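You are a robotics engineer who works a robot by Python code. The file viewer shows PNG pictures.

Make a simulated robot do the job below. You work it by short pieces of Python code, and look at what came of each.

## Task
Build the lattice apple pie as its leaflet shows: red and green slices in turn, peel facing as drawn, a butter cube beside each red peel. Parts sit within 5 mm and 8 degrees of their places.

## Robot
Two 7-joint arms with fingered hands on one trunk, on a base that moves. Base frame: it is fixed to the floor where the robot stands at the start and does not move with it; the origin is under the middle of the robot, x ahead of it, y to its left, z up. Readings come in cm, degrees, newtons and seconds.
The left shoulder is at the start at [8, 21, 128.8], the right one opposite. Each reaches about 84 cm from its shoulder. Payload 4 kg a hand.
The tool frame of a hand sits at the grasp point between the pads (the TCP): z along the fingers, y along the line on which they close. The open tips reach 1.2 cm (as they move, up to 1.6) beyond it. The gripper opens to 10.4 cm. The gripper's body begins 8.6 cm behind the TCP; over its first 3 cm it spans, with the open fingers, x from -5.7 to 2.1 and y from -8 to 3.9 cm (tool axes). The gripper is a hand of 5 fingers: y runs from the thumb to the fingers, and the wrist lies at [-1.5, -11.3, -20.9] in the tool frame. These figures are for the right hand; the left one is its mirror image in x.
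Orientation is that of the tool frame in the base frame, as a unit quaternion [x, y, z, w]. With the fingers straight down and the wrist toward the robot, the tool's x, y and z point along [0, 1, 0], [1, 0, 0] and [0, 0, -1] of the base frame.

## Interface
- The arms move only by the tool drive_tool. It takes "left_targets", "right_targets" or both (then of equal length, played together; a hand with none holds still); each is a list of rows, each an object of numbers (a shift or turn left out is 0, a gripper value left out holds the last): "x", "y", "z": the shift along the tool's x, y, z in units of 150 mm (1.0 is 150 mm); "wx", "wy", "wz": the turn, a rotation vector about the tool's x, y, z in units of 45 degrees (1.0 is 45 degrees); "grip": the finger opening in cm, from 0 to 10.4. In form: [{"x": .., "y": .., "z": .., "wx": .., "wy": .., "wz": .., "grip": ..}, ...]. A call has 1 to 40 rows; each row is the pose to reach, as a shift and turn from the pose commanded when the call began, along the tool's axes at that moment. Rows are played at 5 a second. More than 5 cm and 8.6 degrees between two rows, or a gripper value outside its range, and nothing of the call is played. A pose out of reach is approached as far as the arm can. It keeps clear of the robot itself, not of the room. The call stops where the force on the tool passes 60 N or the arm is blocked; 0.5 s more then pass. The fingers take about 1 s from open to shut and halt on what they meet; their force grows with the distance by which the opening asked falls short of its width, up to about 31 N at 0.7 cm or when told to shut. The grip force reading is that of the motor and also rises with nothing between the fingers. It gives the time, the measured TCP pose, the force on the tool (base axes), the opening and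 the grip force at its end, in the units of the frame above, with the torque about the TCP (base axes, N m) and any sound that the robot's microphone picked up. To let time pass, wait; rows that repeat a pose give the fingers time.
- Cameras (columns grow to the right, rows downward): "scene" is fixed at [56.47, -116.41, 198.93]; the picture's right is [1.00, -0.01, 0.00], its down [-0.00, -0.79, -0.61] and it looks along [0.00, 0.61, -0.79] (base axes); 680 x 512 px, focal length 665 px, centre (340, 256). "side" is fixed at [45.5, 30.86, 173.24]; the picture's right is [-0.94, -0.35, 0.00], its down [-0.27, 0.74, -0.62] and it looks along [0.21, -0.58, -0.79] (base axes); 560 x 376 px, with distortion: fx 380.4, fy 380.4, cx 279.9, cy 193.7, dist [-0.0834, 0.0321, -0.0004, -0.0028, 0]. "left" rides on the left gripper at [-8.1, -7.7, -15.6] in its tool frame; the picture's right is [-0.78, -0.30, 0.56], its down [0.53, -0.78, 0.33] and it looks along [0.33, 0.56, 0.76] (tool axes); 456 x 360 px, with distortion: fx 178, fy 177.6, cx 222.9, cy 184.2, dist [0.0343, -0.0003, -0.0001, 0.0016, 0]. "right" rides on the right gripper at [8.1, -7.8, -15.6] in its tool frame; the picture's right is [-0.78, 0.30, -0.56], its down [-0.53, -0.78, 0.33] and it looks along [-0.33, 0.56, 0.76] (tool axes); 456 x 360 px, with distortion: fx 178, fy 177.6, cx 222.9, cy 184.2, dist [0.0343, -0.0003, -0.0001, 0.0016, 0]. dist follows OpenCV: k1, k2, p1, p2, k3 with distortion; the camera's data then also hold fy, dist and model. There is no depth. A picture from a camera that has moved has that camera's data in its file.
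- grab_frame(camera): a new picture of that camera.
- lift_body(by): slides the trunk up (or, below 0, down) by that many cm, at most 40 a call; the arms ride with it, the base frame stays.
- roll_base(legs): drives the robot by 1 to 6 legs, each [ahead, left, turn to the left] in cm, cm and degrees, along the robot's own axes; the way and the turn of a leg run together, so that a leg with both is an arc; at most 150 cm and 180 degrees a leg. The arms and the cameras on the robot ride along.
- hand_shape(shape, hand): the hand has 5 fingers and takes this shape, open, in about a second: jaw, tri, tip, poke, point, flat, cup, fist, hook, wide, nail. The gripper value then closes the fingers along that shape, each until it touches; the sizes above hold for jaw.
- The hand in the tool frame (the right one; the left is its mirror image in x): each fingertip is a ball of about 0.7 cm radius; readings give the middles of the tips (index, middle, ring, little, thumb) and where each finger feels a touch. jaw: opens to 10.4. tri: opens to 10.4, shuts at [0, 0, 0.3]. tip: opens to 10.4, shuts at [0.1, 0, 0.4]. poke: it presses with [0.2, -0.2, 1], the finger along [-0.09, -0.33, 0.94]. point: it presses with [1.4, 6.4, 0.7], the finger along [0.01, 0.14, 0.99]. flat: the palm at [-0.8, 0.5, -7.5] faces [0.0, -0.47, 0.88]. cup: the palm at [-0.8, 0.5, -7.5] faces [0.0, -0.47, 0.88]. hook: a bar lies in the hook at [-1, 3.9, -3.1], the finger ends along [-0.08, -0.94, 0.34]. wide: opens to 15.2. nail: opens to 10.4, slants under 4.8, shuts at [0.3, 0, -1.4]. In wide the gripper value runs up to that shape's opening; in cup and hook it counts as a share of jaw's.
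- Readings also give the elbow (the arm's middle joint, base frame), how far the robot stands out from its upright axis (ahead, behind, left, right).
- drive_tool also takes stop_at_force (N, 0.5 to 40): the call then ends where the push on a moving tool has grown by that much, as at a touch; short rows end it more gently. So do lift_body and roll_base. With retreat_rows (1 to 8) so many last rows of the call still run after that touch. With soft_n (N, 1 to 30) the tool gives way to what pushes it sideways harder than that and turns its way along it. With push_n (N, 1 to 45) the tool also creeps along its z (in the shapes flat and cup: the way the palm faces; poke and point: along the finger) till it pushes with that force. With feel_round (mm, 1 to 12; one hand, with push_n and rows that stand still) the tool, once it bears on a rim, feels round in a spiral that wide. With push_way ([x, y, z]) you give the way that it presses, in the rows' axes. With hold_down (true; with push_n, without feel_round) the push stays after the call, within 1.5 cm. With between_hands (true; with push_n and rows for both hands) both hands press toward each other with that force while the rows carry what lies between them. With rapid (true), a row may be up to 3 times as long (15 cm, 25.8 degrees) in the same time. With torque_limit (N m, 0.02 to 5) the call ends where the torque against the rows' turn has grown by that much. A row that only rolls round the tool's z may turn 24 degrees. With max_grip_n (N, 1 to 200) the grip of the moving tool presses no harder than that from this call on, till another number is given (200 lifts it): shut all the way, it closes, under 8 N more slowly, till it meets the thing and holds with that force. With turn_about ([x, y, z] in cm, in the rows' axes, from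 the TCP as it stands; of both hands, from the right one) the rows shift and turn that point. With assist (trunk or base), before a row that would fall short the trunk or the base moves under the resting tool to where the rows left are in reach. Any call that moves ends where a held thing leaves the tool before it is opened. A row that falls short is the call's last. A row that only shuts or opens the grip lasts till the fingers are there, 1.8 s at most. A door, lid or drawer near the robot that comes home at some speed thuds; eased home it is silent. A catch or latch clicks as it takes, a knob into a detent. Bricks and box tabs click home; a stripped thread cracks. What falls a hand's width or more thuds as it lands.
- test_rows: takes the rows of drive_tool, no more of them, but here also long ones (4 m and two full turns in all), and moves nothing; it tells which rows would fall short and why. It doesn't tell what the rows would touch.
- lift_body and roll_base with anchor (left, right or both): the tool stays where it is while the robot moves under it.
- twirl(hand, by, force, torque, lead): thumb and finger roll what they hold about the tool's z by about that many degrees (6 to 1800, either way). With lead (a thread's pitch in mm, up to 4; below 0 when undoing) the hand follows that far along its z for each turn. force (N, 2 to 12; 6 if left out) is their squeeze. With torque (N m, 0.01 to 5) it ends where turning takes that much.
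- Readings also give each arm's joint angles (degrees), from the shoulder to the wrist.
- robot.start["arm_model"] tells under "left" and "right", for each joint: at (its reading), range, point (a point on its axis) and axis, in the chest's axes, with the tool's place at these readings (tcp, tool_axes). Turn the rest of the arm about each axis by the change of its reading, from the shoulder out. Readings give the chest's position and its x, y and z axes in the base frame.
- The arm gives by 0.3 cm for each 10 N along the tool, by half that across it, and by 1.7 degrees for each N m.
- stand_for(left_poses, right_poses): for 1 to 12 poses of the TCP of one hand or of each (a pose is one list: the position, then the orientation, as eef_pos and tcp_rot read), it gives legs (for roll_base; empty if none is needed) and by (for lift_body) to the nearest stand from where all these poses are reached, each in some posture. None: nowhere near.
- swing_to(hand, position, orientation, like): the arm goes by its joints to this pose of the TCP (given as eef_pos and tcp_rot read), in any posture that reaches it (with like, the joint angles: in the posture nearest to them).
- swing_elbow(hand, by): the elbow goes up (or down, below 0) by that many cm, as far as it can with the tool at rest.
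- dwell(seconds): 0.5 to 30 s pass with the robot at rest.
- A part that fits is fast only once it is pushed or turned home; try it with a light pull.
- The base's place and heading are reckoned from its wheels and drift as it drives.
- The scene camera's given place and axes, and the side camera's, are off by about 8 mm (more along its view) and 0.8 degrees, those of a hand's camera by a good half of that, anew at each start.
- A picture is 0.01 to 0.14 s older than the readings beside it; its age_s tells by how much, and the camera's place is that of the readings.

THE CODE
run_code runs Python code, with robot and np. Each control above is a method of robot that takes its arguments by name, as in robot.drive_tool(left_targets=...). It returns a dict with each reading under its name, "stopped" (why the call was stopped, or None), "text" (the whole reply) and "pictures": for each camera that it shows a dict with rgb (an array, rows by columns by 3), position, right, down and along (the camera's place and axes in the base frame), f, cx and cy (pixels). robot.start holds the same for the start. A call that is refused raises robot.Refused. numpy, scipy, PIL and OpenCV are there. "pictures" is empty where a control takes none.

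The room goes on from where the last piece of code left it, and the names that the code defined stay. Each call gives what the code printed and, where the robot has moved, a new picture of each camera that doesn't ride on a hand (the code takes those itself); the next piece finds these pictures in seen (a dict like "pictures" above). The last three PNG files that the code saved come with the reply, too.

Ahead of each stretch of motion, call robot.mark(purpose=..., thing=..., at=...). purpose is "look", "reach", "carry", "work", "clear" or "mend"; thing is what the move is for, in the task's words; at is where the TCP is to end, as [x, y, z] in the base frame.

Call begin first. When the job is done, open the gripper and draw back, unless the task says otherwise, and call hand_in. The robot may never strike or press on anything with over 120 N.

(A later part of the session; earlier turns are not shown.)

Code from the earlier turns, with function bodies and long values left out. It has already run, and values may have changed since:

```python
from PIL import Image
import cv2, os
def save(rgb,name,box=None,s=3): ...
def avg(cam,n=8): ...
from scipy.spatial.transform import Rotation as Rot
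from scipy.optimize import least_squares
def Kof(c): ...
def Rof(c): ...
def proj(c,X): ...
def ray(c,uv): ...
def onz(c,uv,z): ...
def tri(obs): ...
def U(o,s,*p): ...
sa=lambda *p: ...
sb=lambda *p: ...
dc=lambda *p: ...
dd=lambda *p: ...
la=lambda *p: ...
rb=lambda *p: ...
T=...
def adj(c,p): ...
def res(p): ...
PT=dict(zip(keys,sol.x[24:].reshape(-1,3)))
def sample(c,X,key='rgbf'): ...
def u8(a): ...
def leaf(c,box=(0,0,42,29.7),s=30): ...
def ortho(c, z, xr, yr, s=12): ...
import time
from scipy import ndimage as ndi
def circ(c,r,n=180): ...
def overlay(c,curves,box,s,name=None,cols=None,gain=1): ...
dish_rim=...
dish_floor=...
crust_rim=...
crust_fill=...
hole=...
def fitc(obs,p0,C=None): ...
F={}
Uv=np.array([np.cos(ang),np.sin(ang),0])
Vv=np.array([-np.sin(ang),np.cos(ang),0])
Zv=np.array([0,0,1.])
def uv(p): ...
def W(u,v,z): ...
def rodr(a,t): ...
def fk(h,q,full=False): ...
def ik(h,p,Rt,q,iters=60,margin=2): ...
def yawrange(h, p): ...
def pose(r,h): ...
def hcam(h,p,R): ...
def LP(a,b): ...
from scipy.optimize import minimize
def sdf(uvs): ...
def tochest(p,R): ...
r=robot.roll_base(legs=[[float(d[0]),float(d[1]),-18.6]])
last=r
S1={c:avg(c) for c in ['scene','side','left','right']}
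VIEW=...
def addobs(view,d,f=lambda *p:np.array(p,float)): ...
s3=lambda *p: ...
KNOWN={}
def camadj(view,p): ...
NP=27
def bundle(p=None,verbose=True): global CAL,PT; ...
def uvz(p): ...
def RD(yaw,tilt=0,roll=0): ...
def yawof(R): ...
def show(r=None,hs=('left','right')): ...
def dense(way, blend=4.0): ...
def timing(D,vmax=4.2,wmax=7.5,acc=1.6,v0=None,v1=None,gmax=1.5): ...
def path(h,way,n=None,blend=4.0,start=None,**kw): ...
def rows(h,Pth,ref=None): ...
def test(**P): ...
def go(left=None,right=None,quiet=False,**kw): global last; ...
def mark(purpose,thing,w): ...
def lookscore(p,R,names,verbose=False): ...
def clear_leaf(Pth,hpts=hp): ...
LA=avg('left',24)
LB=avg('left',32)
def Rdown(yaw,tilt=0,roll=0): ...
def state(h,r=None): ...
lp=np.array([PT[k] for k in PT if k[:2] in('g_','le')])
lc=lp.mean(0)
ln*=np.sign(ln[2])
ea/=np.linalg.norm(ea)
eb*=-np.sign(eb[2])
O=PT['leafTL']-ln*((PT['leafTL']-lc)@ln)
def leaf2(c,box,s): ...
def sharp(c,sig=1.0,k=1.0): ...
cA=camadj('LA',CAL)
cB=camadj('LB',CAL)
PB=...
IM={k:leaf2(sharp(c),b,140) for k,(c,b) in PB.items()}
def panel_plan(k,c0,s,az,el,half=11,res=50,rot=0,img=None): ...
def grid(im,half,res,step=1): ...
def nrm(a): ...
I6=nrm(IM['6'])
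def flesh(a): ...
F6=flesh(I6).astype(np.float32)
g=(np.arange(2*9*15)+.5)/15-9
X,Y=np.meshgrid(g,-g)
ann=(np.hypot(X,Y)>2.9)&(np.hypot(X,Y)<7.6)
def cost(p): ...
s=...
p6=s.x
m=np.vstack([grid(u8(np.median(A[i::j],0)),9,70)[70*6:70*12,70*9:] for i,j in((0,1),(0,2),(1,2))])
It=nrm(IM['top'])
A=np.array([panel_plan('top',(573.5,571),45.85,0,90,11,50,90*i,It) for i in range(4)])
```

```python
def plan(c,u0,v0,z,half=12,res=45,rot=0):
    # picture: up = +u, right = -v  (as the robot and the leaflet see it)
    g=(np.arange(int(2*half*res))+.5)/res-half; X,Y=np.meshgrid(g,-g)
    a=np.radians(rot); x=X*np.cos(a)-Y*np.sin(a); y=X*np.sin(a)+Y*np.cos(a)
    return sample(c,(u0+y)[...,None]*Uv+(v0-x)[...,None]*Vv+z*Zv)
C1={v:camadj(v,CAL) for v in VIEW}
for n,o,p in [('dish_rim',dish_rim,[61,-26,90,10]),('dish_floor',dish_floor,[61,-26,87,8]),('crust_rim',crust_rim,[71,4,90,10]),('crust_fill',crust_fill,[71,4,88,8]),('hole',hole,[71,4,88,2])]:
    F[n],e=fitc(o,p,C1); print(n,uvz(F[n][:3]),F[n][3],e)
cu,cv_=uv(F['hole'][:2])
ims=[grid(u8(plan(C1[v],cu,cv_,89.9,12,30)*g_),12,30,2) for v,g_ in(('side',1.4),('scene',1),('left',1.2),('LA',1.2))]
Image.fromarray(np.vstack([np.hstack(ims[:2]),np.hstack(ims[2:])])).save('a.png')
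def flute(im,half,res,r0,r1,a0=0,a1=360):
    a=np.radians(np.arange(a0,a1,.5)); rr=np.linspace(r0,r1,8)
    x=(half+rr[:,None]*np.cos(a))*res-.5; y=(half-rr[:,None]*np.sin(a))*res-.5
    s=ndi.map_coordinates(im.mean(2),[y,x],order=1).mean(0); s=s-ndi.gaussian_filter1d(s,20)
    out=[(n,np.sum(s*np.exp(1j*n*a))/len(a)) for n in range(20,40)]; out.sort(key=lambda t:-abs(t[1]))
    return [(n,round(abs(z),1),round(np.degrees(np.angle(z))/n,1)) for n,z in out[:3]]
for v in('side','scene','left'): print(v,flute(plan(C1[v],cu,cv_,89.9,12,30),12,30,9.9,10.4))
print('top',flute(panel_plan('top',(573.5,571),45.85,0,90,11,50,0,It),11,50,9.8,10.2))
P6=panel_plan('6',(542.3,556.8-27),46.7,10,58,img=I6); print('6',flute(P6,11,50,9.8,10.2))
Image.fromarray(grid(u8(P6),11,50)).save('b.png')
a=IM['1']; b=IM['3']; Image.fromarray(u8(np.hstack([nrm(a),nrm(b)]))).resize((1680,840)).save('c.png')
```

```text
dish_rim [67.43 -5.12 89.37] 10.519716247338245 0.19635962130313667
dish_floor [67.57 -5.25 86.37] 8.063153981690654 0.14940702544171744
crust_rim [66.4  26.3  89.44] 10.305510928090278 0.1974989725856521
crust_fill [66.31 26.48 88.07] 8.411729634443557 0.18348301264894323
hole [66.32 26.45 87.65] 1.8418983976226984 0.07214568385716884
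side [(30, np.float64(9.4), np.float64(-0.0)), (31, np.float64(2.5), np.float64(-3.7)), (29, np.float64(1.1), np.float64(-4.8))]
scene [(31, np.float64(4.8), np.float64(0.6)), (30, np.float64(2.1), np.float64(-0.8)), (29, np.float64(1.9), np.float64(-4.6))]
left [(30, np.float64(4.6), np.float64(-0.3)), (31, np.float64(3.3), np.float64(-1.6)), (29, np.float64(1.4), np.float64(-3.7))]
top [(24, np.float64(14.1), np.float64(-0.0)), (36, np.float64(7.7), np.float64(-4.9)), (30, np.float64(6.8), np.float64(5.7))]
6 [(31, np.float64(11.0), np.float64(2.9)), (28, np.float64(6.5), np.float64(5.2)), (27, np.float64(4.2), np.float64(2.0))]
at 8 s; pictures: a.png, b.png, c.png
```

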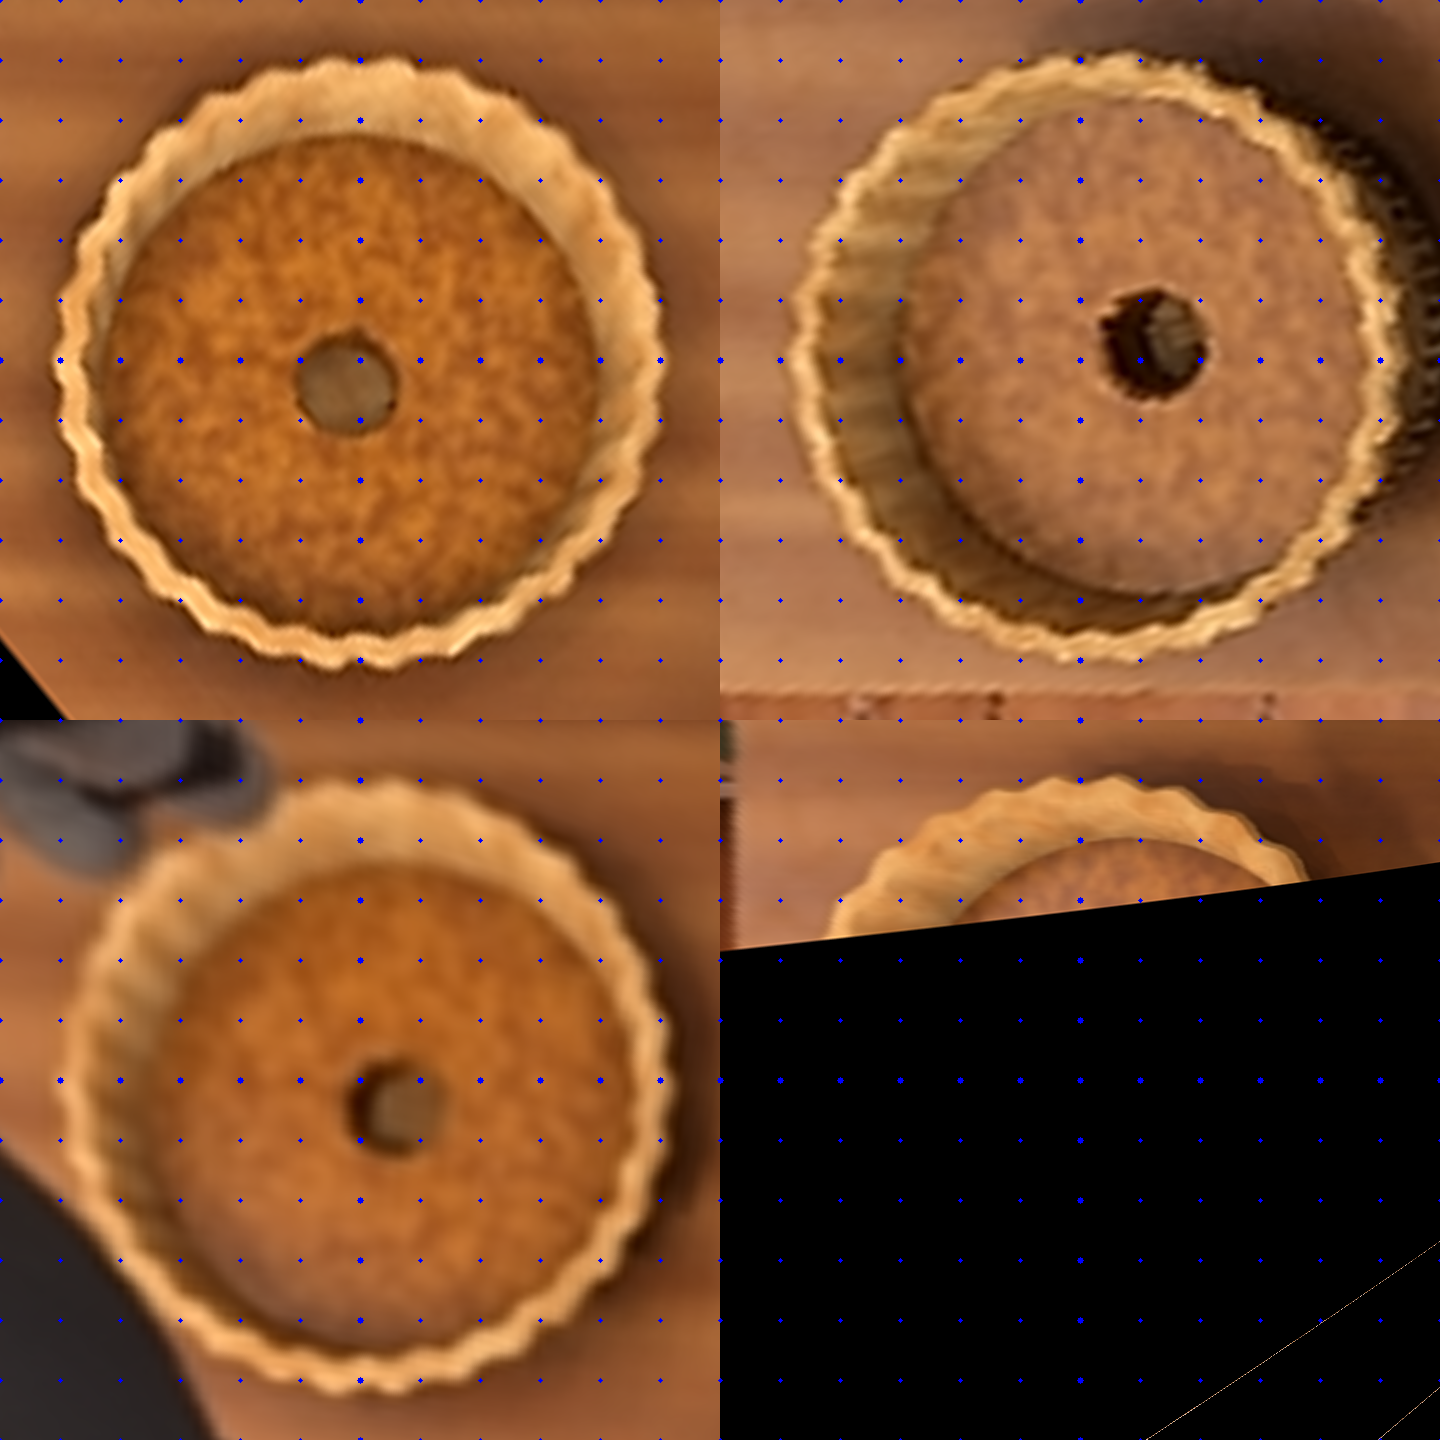

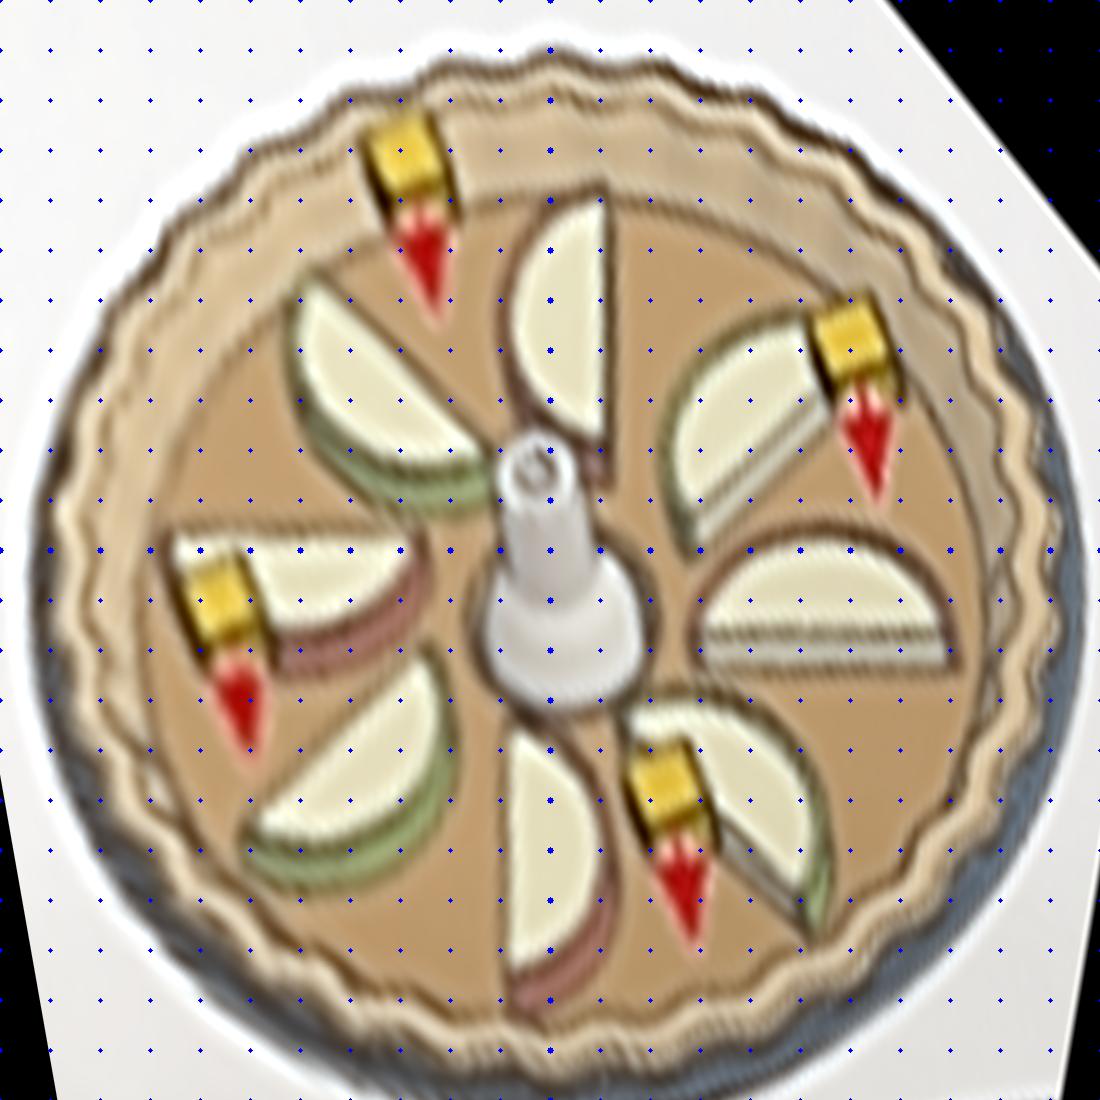

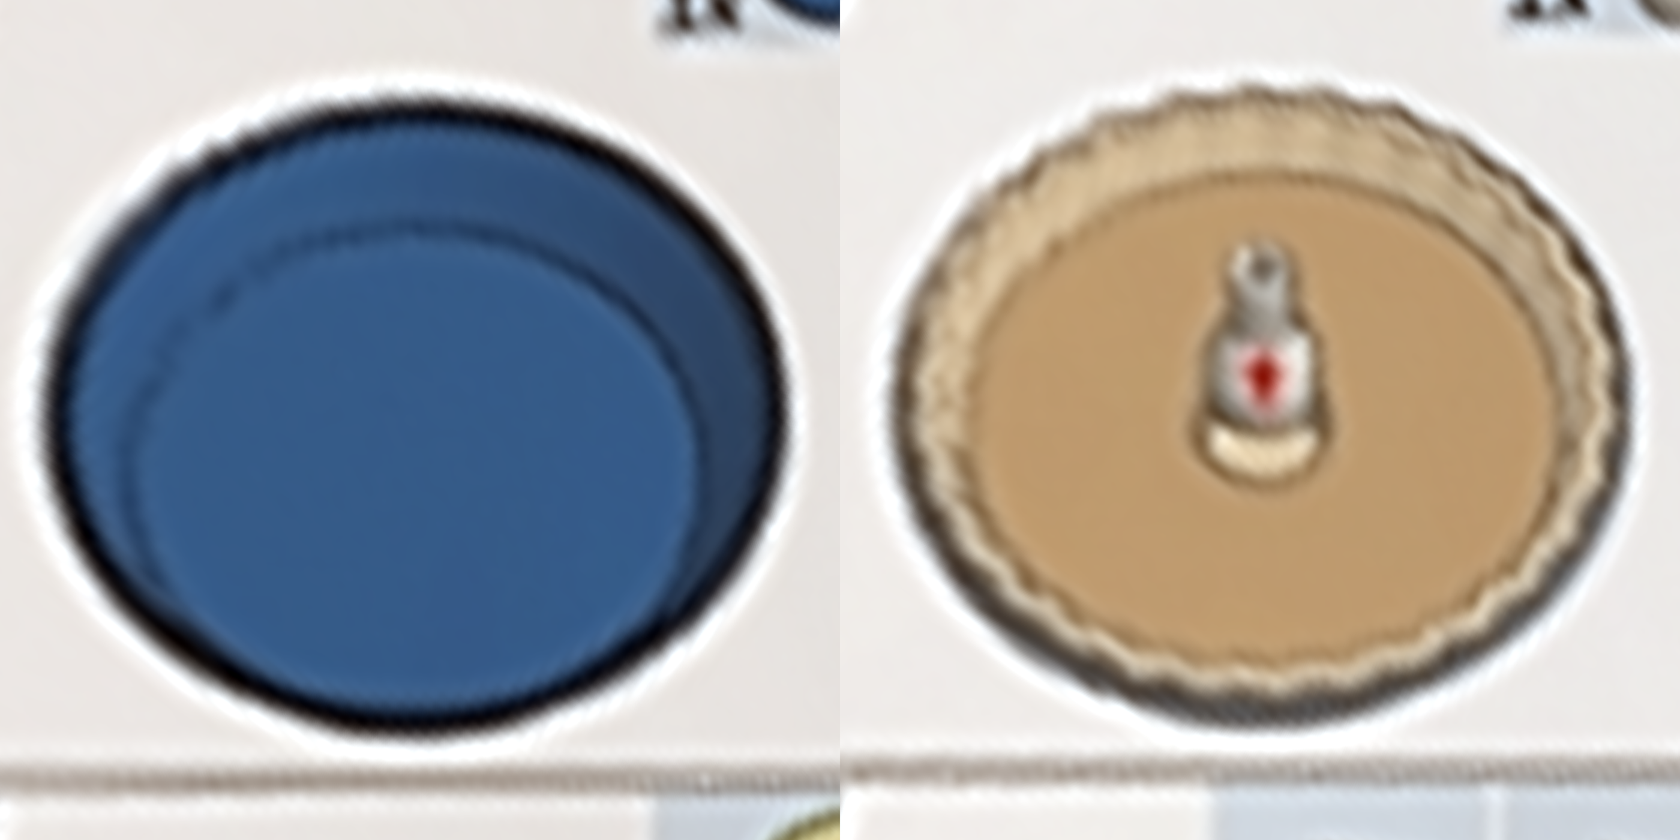

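```python
def both(wl,wr,blend=4.0,**kw):
    n=max(len(path('left',wl,blend=blend,**kw)),len(path('right',wr,blend=blend,**kw)))
    return dict(left=path('left',wl,n=n,blend=blend,**kw),right=path('right',wr,n=n,blend=blend,**kw))
def rimposes(u,v,z,a,g,r=9.55):
    # a: turn of the grasp axis (deg, anticlockwise)
    d=np.array([-np.sin(np.radians(a)),np.cos(np.radians(a))])
    return [u+r*d[0],v+r*d[1],z,-90+a,0,0,g],[u-r*d[0],v-r*d[1],z,90+a,0,0,g]
Lp,Rp=rimposes(66.35,26.45,93.2,0,3.6)
PP=both([[70,38,99,-55,-8,0,3.2],Lp],[[66,4,101,72,0,0,4.5],Rp],blend=10)
print(len(PP['left'])); print(PP['left'][::3]); print(clear_leaf(PP['left'])); test(**PP)
```

```text
21
[[ 81.69  42.42  96.71   9.87 -32.06   7.92   2.03]
 [ 79.14  41.45  97.21  -4.31 -26.8    6.19   2.29]
 [ 76.12  40.31  97.8  -21.05 -20.59   4.15   2.59]
 [ 73.1   39.17  98.39 -37.79 -14.38   2.1    2.89]
 [ 70.36  38.06  98.15 -54.76  -8.69   0.54   3.17]
 [ 68.22  37.02  96.16 -72.12  -4.09   0.     3.4 ]
 [ 66.72  36.2   93.79 -86.42  -0.82   0.     3.56]]
[ 2.96 92.  ]
every row is in reach
left fingertips at the last pose, as now bent (base frame): [[73.2, 11.7, 92.8], [74.9, 11.2, 92.8], [76.3, 10.6, 93.2], [77.8, 9.9, 94.3], [74.9, 14.8, 92.9]]
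right fingertips at the last pose, as now bent (base frame): [[69.6, 0.6, 92.8], [71.2, 0.1, 92.7], [72.8, -0.4, 93.1], [74.2, -1.1, 95.0], [66.4, -10.7, 93.0]]
at 8 s; pictures: scene, side
```

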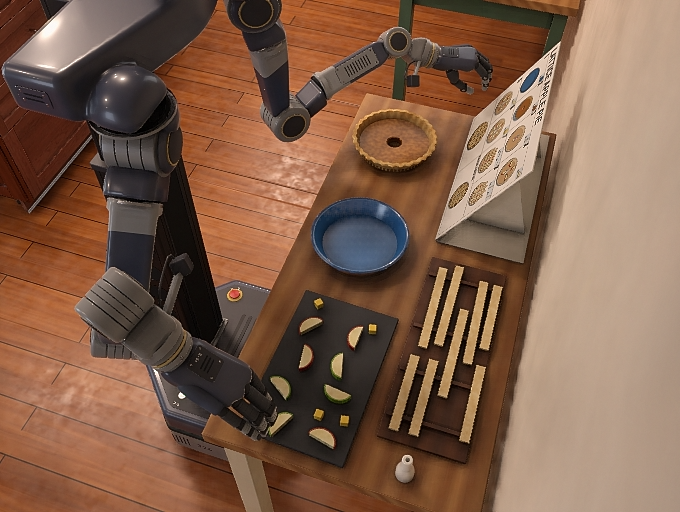

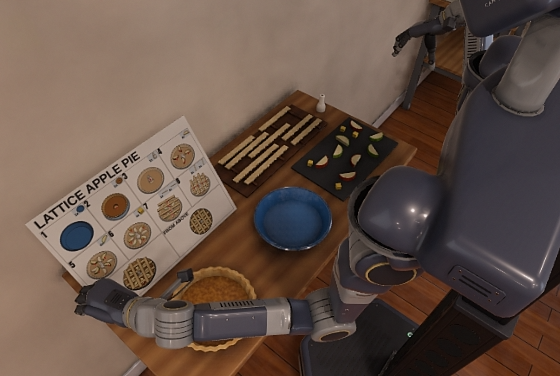

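```python
mark('reach','pie crust',[66.35,36.0,89.4])
go(**PP)
def snap(h,name=None,n=10):
    c=avg(h,n); c['r']=last
    if name: VIEW[name]=(h,c,1)
    return c
L2=snap('left','L2'); R2=snap('right','R2')
cv=[circ(W(66.35,26.45,89.85),10.05),circ(W(66.35,26.45,87.8),8.35),circ(W(66.35,26.45,87.8),1.8,40),circ(W(67.5,-5.15,89.4),10.55)]
def tipsW(h,r=None):
    r=r or last; p,R=pose(r,h); return p+np.array(r[h+'_fingertips'])@R.T
overlay(camadj('L2',CAL),cv+[tipsW('left')],(0,0,456,360),3,'a.png');overlay(camadj('R2',CAL),cv+[tipsW('right')],(0,0,456,360),3,'b.png');
```

```text
t 13.8 stopped None
left [ 66.38  36.03  93.16 -90.03   0.04  -0.47] F [0.7, -0.2, 0.9] T [0.0, 0.02, -0.04] open 3.46 gf 0.1 q [79.0, 47.6, -54.3, 69.2, 72.8, -114.6, -107.8]
    tips [[-0.61, 2.48, 0.41], [1.1, 2.48, 0.32], [2.73, 2.46, 0.06], [4.26, 2.66, -1.27], [-0.03, -2.57, 0.31]] {}
right [66.24 16.7  92.96 89.97  0.15  0.21] F [0.2, -0.5, -0.8] T [0.0, -0.01, 0.02] open 3.64 gf 0.0 q [-15.9, 54.7, -69.6, 69.4, 59.0, -57.6, -14.9]
    tips [[0.57, 2.41, 0.29], [-1.11, 2.48, 0.39], [-2.72, 2.69, 0.07], [-4.32, 2.8, -1.28], [0.04, -2.57, 0.27]] {}
at 14 s; pictures: scene, side, a.png, b.png
```

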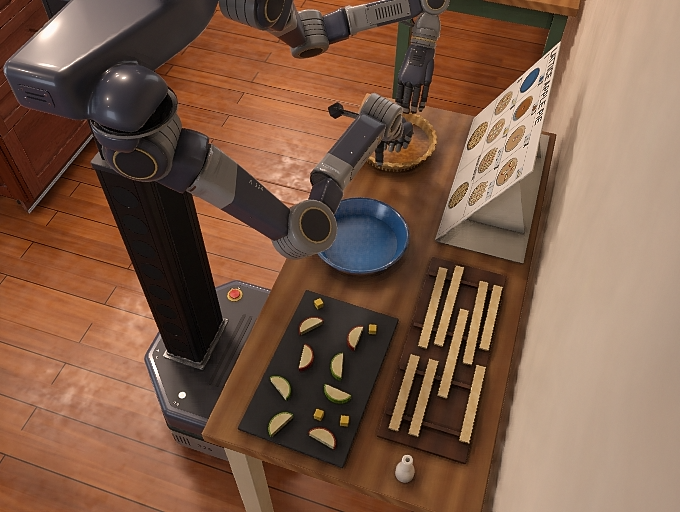

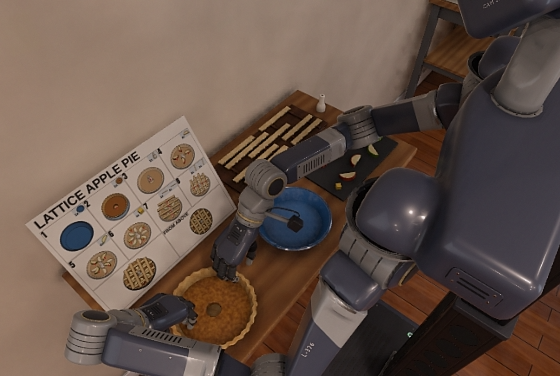

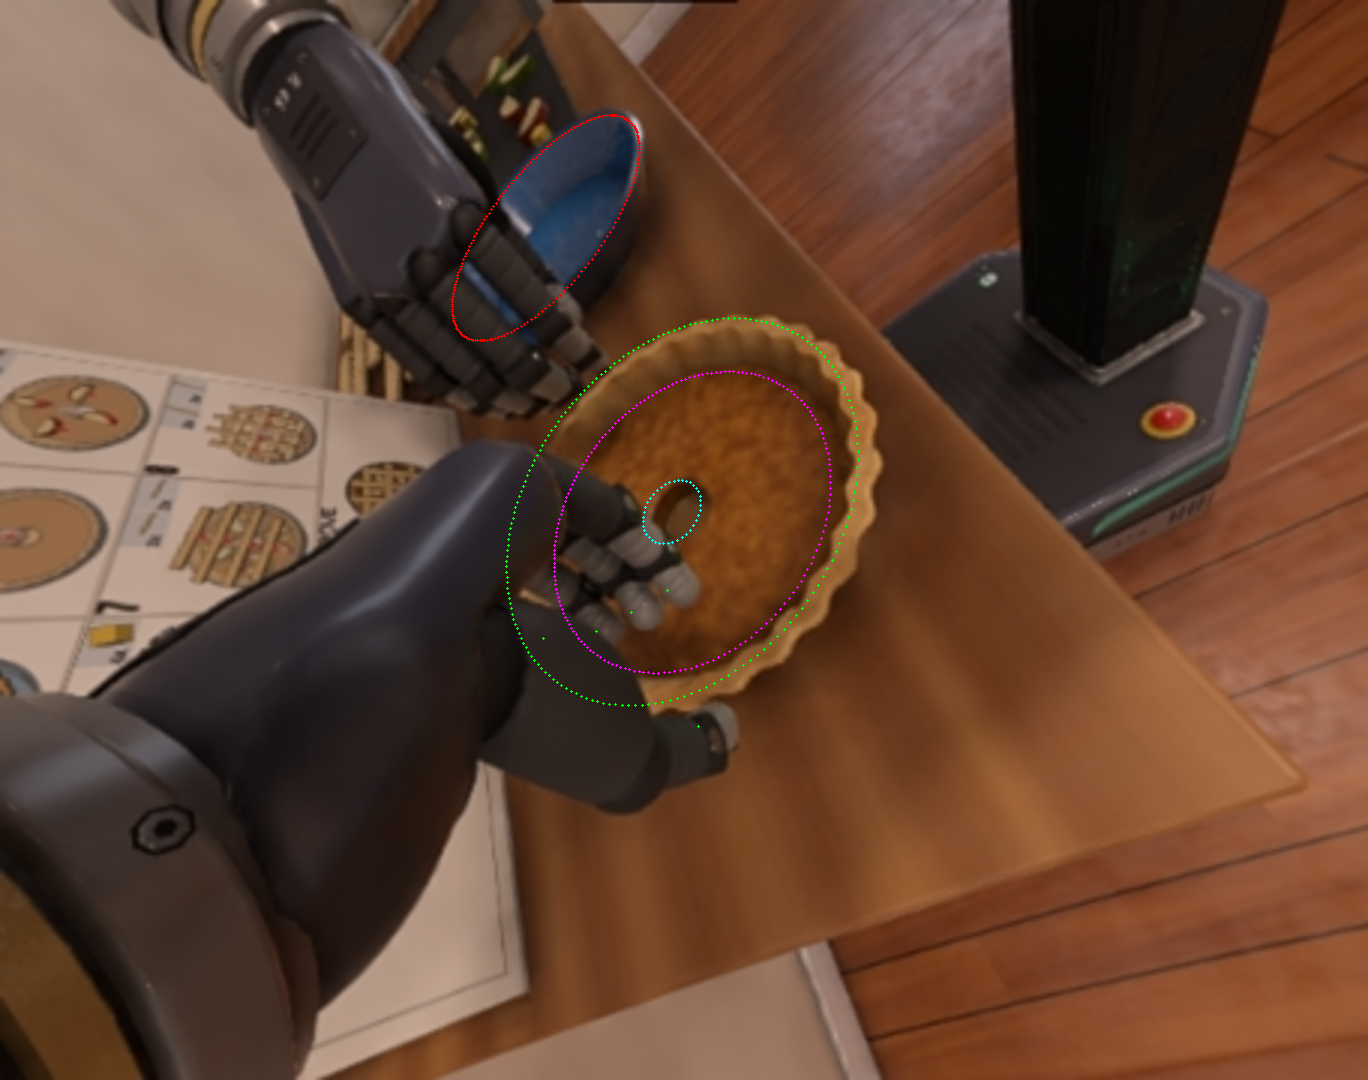

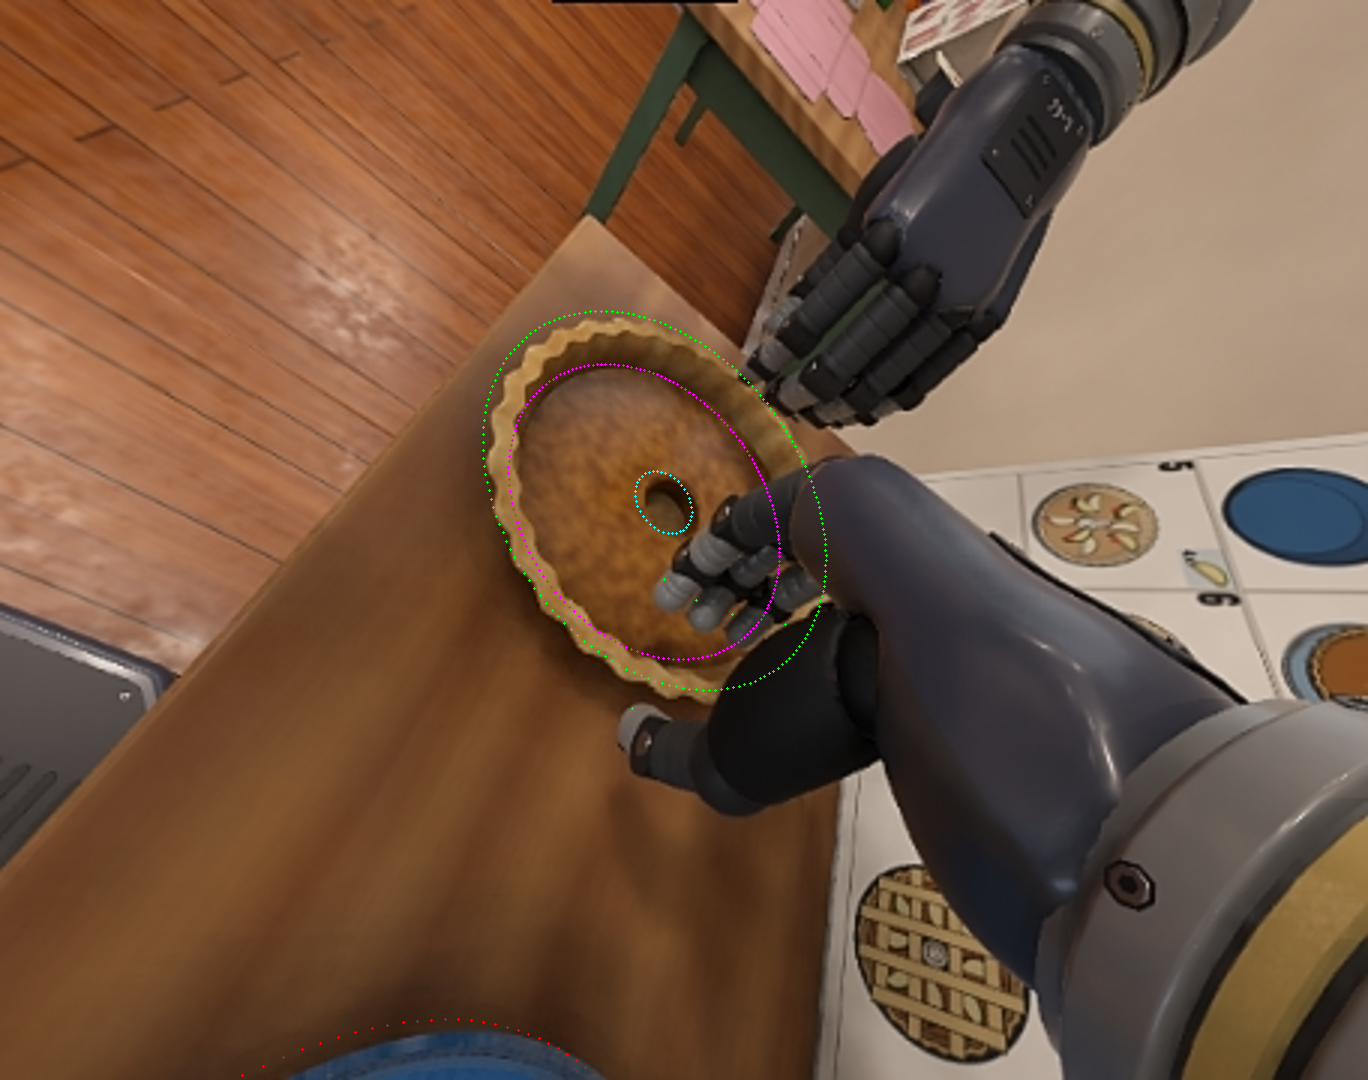

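```python
save(L2['rgb'],'a.png',(170,95,305,275),8)
save(R2['rgb'],'b.png',(155,95,290,275),8)
a=Image.fromarray(LB['rgb']).crop((185,165,265,295)).resize((640,1040),Image.BICUBIC); b=Image.fromarray(S1['right']['rgb']).crop((185,165,265,295)).resize((640,1040),Image.BICUBIC)
Image.fromarray(u8(np.hstack([a,b])*1.5)).save('c.png')
```

```text
at 14 s; pictures: a.png, b.png, c.png
```

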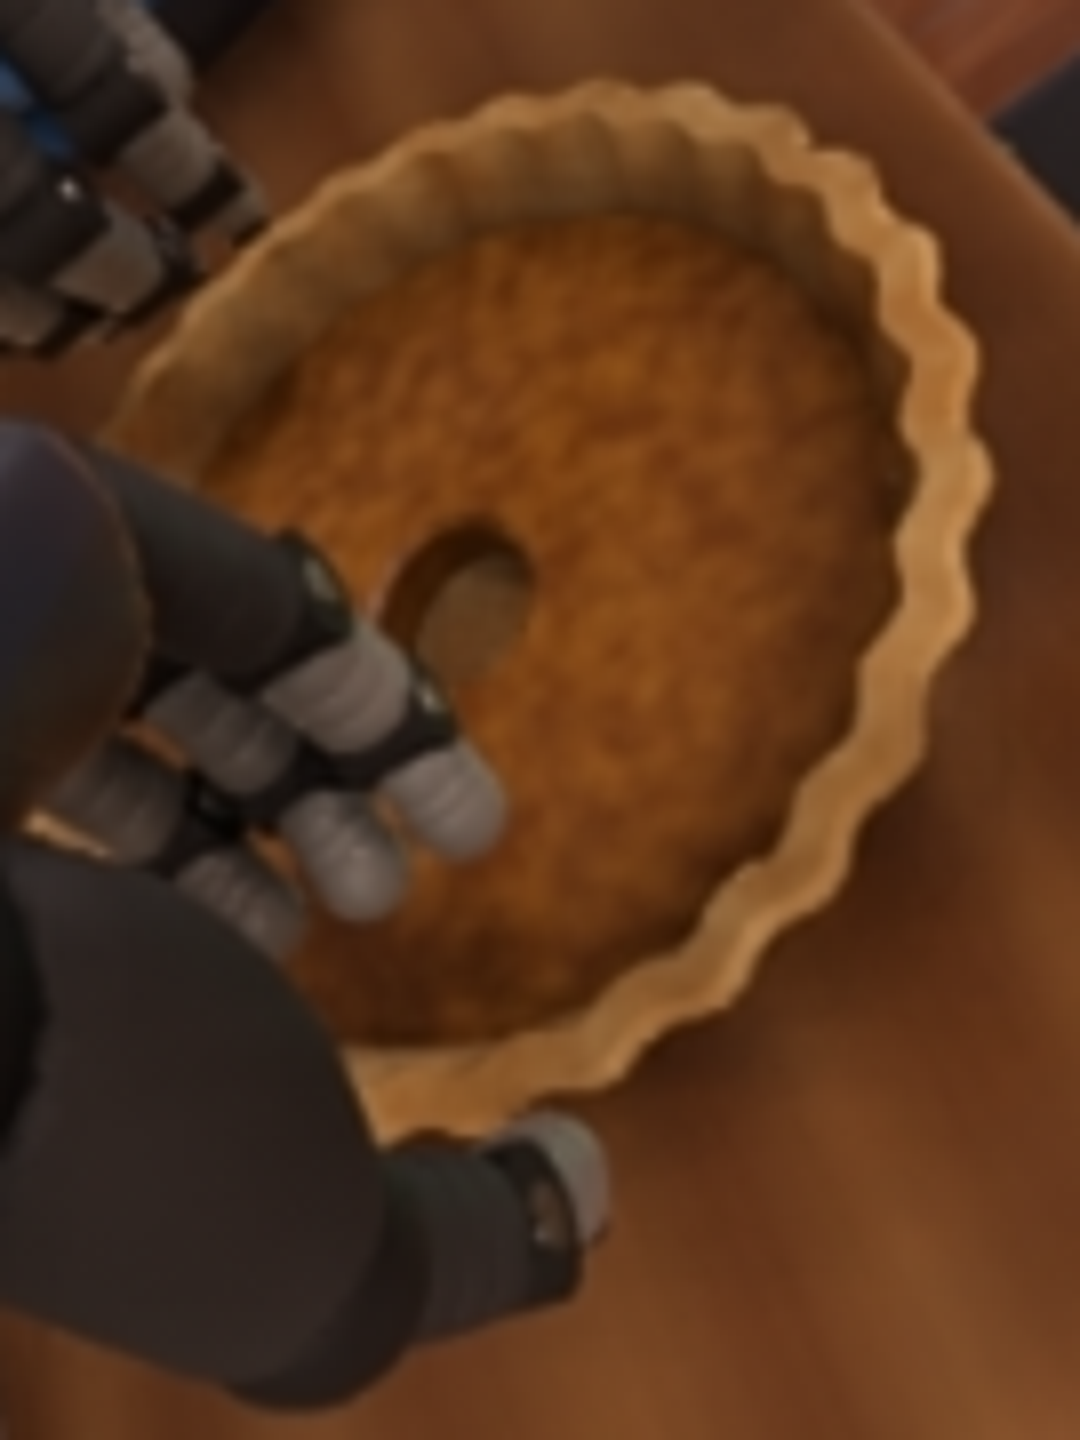

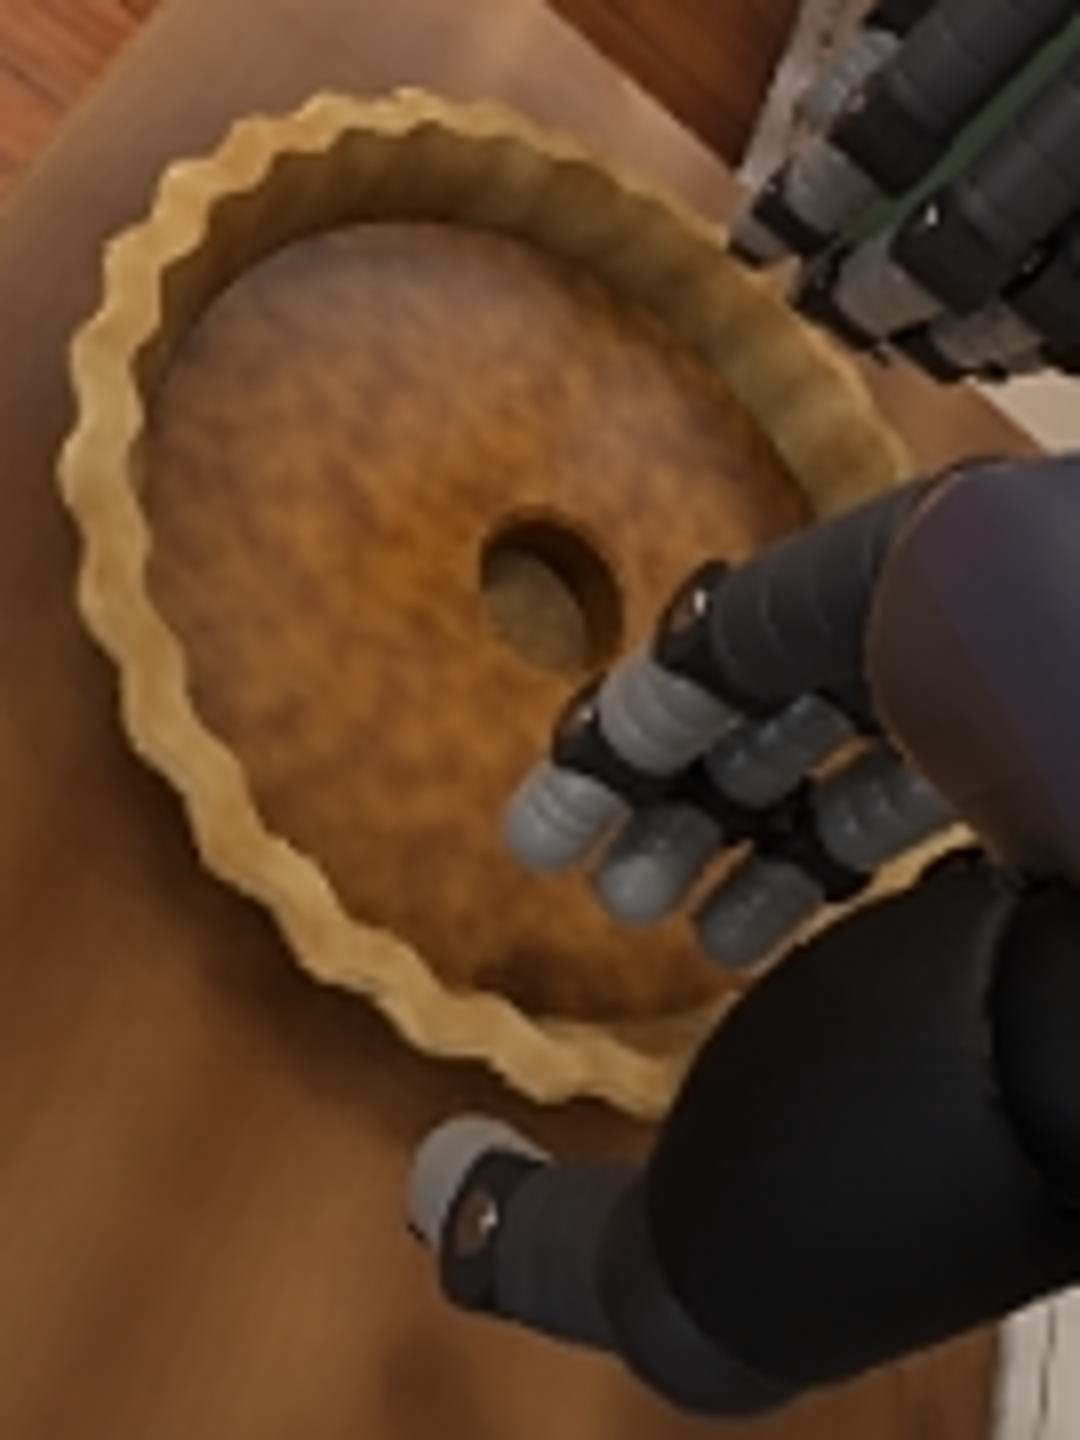

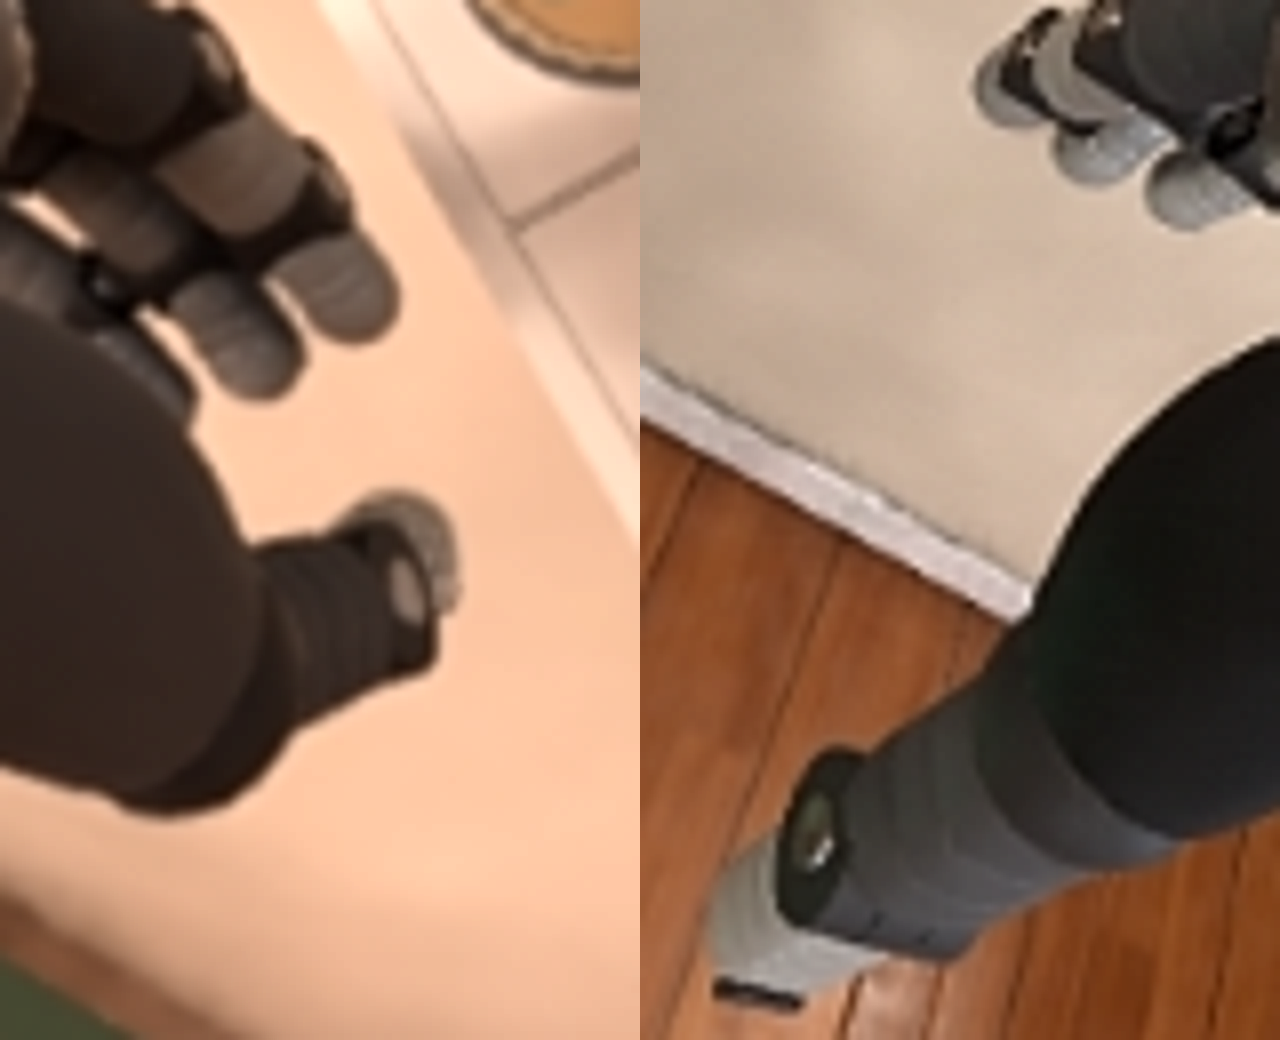

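```python
def addtips(view,h,r,d,f,sig=.07):
    X=tipsW(h,r)
    for i,p in d.items():
        k='tip_%s_%d'%(view,i); T[k]={view:f(*p)}; KNOWN[k]=(X[i],np.full(3,sig))
l2=lambda *p:U((170,95),8,*p); r2=lambda *p:U((155,95),8,*p)
addtips('L2','left',L2['r'],{0:(458,811),1:(358,873),4:(546,1172)},l2)
addtips('R2','right',R2['r'],{0:(550,823),1:(643,879),2:(740,923),4:(473,1180)},r2)
addtips('LB','left',LB['r'],{0:(352,294),1:(257,354),4:(397,551)},lambda *p:U((185,165),8,*p))
addtips('R1','right',r,{0:(1016,85),1:(1096,142),2:(1187,188)},lambda *p:U((105,165),8,*p))
addobs('L2',dict(tabFL=(1304,783),leafBL=(528,990),g_7_8_bot=(320,486),g_7_8_top=(145,474),g_mid_12=(100,614),g_bl=(506,974)),s3)
addobs('R2',dict(tabFL=(589,215),topview=(936,953),g_5_6_top=(1201,589),g_5_6_bot=(1025,592),g_l_23=(1019,475),g_l_12=(1196,457)),s3)
addobs('scene',dict(tabFL=(266,254)),sb)
CIR={'fill':dict(crust_fill,L2=[l2(*p) for p in[(230,440),(330,325),(470,238),(600,215),(720,240),(820,315),(400,1046),(480,1045)]],R2=[r2(*p) for p in[(190,325),(280,243),(400,222),(520,243),(640,305),(740,415),(810,510),(600,1021),(680,1010)]]),
 'hole':dict(hole,L2=[l2(*p) for p in[(383,610),(415,550),(475,513),(520,535),(537,585),(515,648),(470,685)]],R2=[r2(*p) for p in[(478,560),(495,522),(540,506),(590,535),(623,610),(610,660),(550,668),(500,630)]]),
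 'dish':dict(dish_rim,L1=[s3(*p) for p in[(742,990),(770,885),(850,845),(950,875),(1040,965),(1090,1060)]],R2=[s3(*p) for p in[(300,1073),(380,1042),(470,1030),(560,1052)]],L2=[s3(*p) for p in[(625,109),(644,135),(570,133),(520,180)]])}
for v in('scene','side','left'): CIR['fill'][v]=CIR['fill'][v]
PEAK={'L2':[l2(*p) for p in[(795,118),(868,165),(935,240),(976,352),(992,475),(971,605),(922,752),(838,890),(735,1002),(620,1080)]],
      'R2':[r2(*p) for p in[(402,90),(320,97),(238,123),(168,172),(108,245),(73,352),(60,472),(82,603),(130,735),(205,860),(308,970),(420,1048),(540,1103)]]}
# extras: crust x,y, fill z, fill r, hole r, peak z, peak r, phase, dish x,y,z,r
EX=np.r_[W(66.35,26.45,0)[:2],87.8,8.35,1.8,89.85,10.2,0,W(67.5,-5.15,0)[:2],89.4,10.55]
def extra(x,e):
    r=[]
    for n,(c,z,rad) in {'fill':(e[:2],e[2],e[3]),'hole':(e[:2],e[2],e[4]),'dish':(e[8:10],e[10],e[11])}.items():
        for v,q in CIR[n].items():
            r.append((np.linalg.norm(onz(camadj(v,x),q,z)[:,:2]-c,axis=1)-rad)/(.06 if v in('L2','R2') and n!='dish' else .15))
    for v,q in PEAK.items():
        X=onz(camadj(v,x),q,e[5])[:,:2]-e[:2]; a=np.degrees(np.arctan2(X[:,1],X[:,0]))+18.5+90-e[7]
        r+=[(np.linalg.norm(X,axis=1)-e[6])/.06,np.radians((a+6)%12-6)*10/.12]
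    return np.concatenate(r)
EXTRA=[extra]
def bundle(verbose=True):
    global CAL,PT,EX
    p=CAL; ne=len(EX)
    keys=[k for k in T if len(T[k])>1 or k in KNOWN]
    X0=np.array([KNOWN[k][0] if k in KNOWN else tri([(camadj(v,p),q) for v,q in T[k].items()])[0] for k in keys])
    idx={v:[j for j,k in enumerate(keys) if v in T[k]] for v in VIEW}; ob={v:np.array([T[keys[j]][v] for j in idx[v]]) for v in VIEW}
    kn=[j for j,k in enumerate(keys) if k in KNOWN]
    def res(x):
        X=x[NP+ne:].reshape(-1,3); r=[]
        for v in VIEW:
            if idx[v]: r.append(((proj(camadj(v,x),X[idx[v]])-ob[v])/0.45).ravel())
        for i in range(4):
            s=1 if i<2 else .55
            r+=[x[6*i:6*i+3]/(np.array([.5,.5,.8])*s),x[6*i+3:6*i+6]/(0.5*s)]
        r.append(x[24:27]/[1,1,1])
        for j in kn: r.append((X[j]-KNOWN[keys[j]][0])/KNOWN[keys[j]][1])
        for f in EXTRA: r.append(f(x,x[NP:NP+ne]))
        return np.concatenate(r)
    s=least_squares(res,np.r_[p,EX,X0.ravel()],loss='soft_l1',max_nfev=30)
    CAL=s.x[:NP]; EX=s.x[NP:NP+ne]; XX=s.x[NP+ne:].reshape(-1,3); PT=dict(zip(keys,XX))
    if verbose:
        print(CAL[:24].reshape(4,6),CAL[24:],'rms',np.sqrt(np.mean(s.fun**2)))
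        for v in VIEW:
            if idx[v]:
                e=proj(camadj(v,CAL),XX[idx[v]])-ob[v]; n=np.linalg.norm(e,axis=1)
                print(v,'rms px %.2f'%np.sqrt(np.mean(n**2)),[(keys[idx[v][j]],round(float(n[j]),1)) for j in np.where(n>1.1)[0]])
t0=time.time(); bundle(); print(time.time()-t0)
print('crust',uv(EX[:2]),EX[2:8],'dish',uv(EX[8:10]),EX[10:12],np.std(extra(CAL,EX)))
for k in PT:
    if k[:3]=='tip': print(k,PT[k]-KNOWN[k][0])
    elif k[:2]!='g_': print(k,uvz(PT[k]))
```

```text
[[ 0.22 -0.46  0.14  0.07  0.38 -0.6 ]
 [ 0.3   0.22 -0.06  0.62 -0.02 -0.1 ]
 [-0.44 -0.04  0.48 -0.24 -0.03 -0.31]
 [-0.31 -0.19 -0.12  0.13  0.26 -0.1 ]] [ 0.22 -0.39  0.35] rms 1.407888460411963
scene rms px 0.35 []
side rms px 0.43 [('g_7_8_top', 1.3)]
left rms px 0.53 [('g_mid_12', 1.3)]
right rms px 0.54 [('s1b', 1.3)]
L1 rms px 0.50 [('boardB', 1.1)]
R1 rms px 0.80 [('s3a', 1.3), ('s1b', 1.2), ('s2b', 1.7), ('s7b', 1.7)]
LA rms px 0.47 []
LB rms px 0.49 []
L2 rms px 0.57 [('g_7_8_top', 1.4)]
R2 rms px 3.82 [('g_5_6_top', 11.9), ('g_5_6_bot', 1.6), ('g_l_12', 1.3)]
19.174026250839233
crust [66.3  26.72] [88.01  8.49  1.82 89.59 10.25  0.4 ] dish [67.58 -4.8 ] [89.46 10.52] 1.1966204658668018
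slateA [ 61.04 -20.32  86.36]
slateB [ 80.8  -20.87  86.53]
slateC [ 79.89 -52.7   86.55]
boardA [83.52 -3.61 86.62]
boardB [99.4  -3.44 86.67]
boardC [ 99.7  -45.23  86.76]
boardD [ 83.9  -45.37  86.36]
leafBR [82.92  1.31 86.57]
leafTR [ 97.92   1.45 112.49]
leafTL [ 97.5   43.36 112.76]
leafBL [82.59 43.31 86.55]
hole [66.28 26.77 87.83]
funtop [ 90.18 -50.13  92.36]
b1 [ 64.88 -23.    87.94]
b2 [ 76.83 -25.29  88.13]
b3 [ 72.94 -45.4   88.13]
b4 [ 77.64 -45.03  88.21]
s1a [86.47 -6.65 88.03]
s2a [89.69 -5.16 88.12]
s3a [ 92.82 -15.42  88.15]
s4a [95.24 -7.42 88.2 ]
s5a [98.15 -7.47 88.23]
s1b [ 87.09 -26.24  88.05]
s2b [ 89.84 -24.78  87.99]
s3b [ 93.04 -35.01  88.09]
topview [85.11 12.2  90.53]
s4b [ 95.88 -26.99  88.22]
s5b [ 98.29 -22.95  88.11]
s6a [ 86.21 -28.47  88.03]
s6b [ 86.34 -43.95  88.02]
s7a [ 89.75 -28.33  87.99]
s7b [ 89.92 -43.73  87.91]
s8a [ 98.53 -26.66  88.02]
s8b [ 98.61 -42.09  88.08]
tabBR [103.96 -54.66  85.92]
slateD [ 59.99 -51.99  86.07]
tip_L2_0 [-0.02  0.06 -0.05]
tip_L2_1 [ 0.01  0.07 -0.04]
tip_L2_4 [-0.07  0.06 -0.04]
tip_R2_0 [-0.02  0.01 -0.01]
tip_R2_1 [0.04 0.01 0.03]
tip_R2_2 [ 0.05 -0.06  0.02]
tip_R2_4 [ 0.03 -0.06  0.01]
tip_LB_0 [-0.01  0.18  0.05]
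tip_LB_1 [-0.02  0.1   0.03]
tip_LB_4 [-0.01  0.08  0.03]
tip_R1_0 [ 0.04  0.08 -0.02]
tip_R1_1 [ 0.02  0.04 -0.02]
tip_R1_2 [ 0.04 -0.    0.02]
tabFL [53.76 44.87 85.72]
at 14 s; pictures: none, as the robot has not moved
```

```python
del T['g_5_6_top']['R2']; bundle(False); print('crust',uv(EX[:2]),EX[2:8],'dish',uv(EX[8:10]),EX[10:12])
cu,cv_=uv(EX[:2])
Lg,Rg=rimposes(cu-0.3,cv_,89.4,0,3.2,9.35)
PP=both([Lg],[Rg],vmax=1.5)
go(**PP,max_grip_n=12)
```

```text
crust [66.3  26.72] [88.    8.48  1.82 89.59 10.24  0.41] dish [67.59 -4.79] [89.46 10.52]
t 15.1 stopped None
left [ 66.06  35.96  89.48 -90.14  -0.     0.  ] F [-0.1, -0.2, 0.7] T [0.02, 0.01, 0.01] open 3.26 gf 0.0 q [82.4, 48.2, -64.1, 66.2, 76.2, -107.2, -111.3]
    tips [[-0.63, 2.24, 0.43], [1.1, 2.31, 0.35], [2.61, 2.38, -0.01], [4.2, 2.62, -1.31], [0.13, -2.44, 0.34]] {}
right [66.1  17.42 89.58 90.08  0.09 -0.13] F [0.5, -0.2, 0.1] T [-0.04, -0.03, -0.01] open 3.19 gf 0.0 q [-18.0, 52.3, -70.4, 64.6, 58.3, -52.9, -17.4]
    tips [[0.63, 2.38, 0.43], [-1.07, 2.39, 0.44], [-2.7, 2.45, -0.02], [-4.33, 2.59, -1.2], [-0.08, -2.44, 0.33]] {}
at 15 s; pictures: scene, side
```

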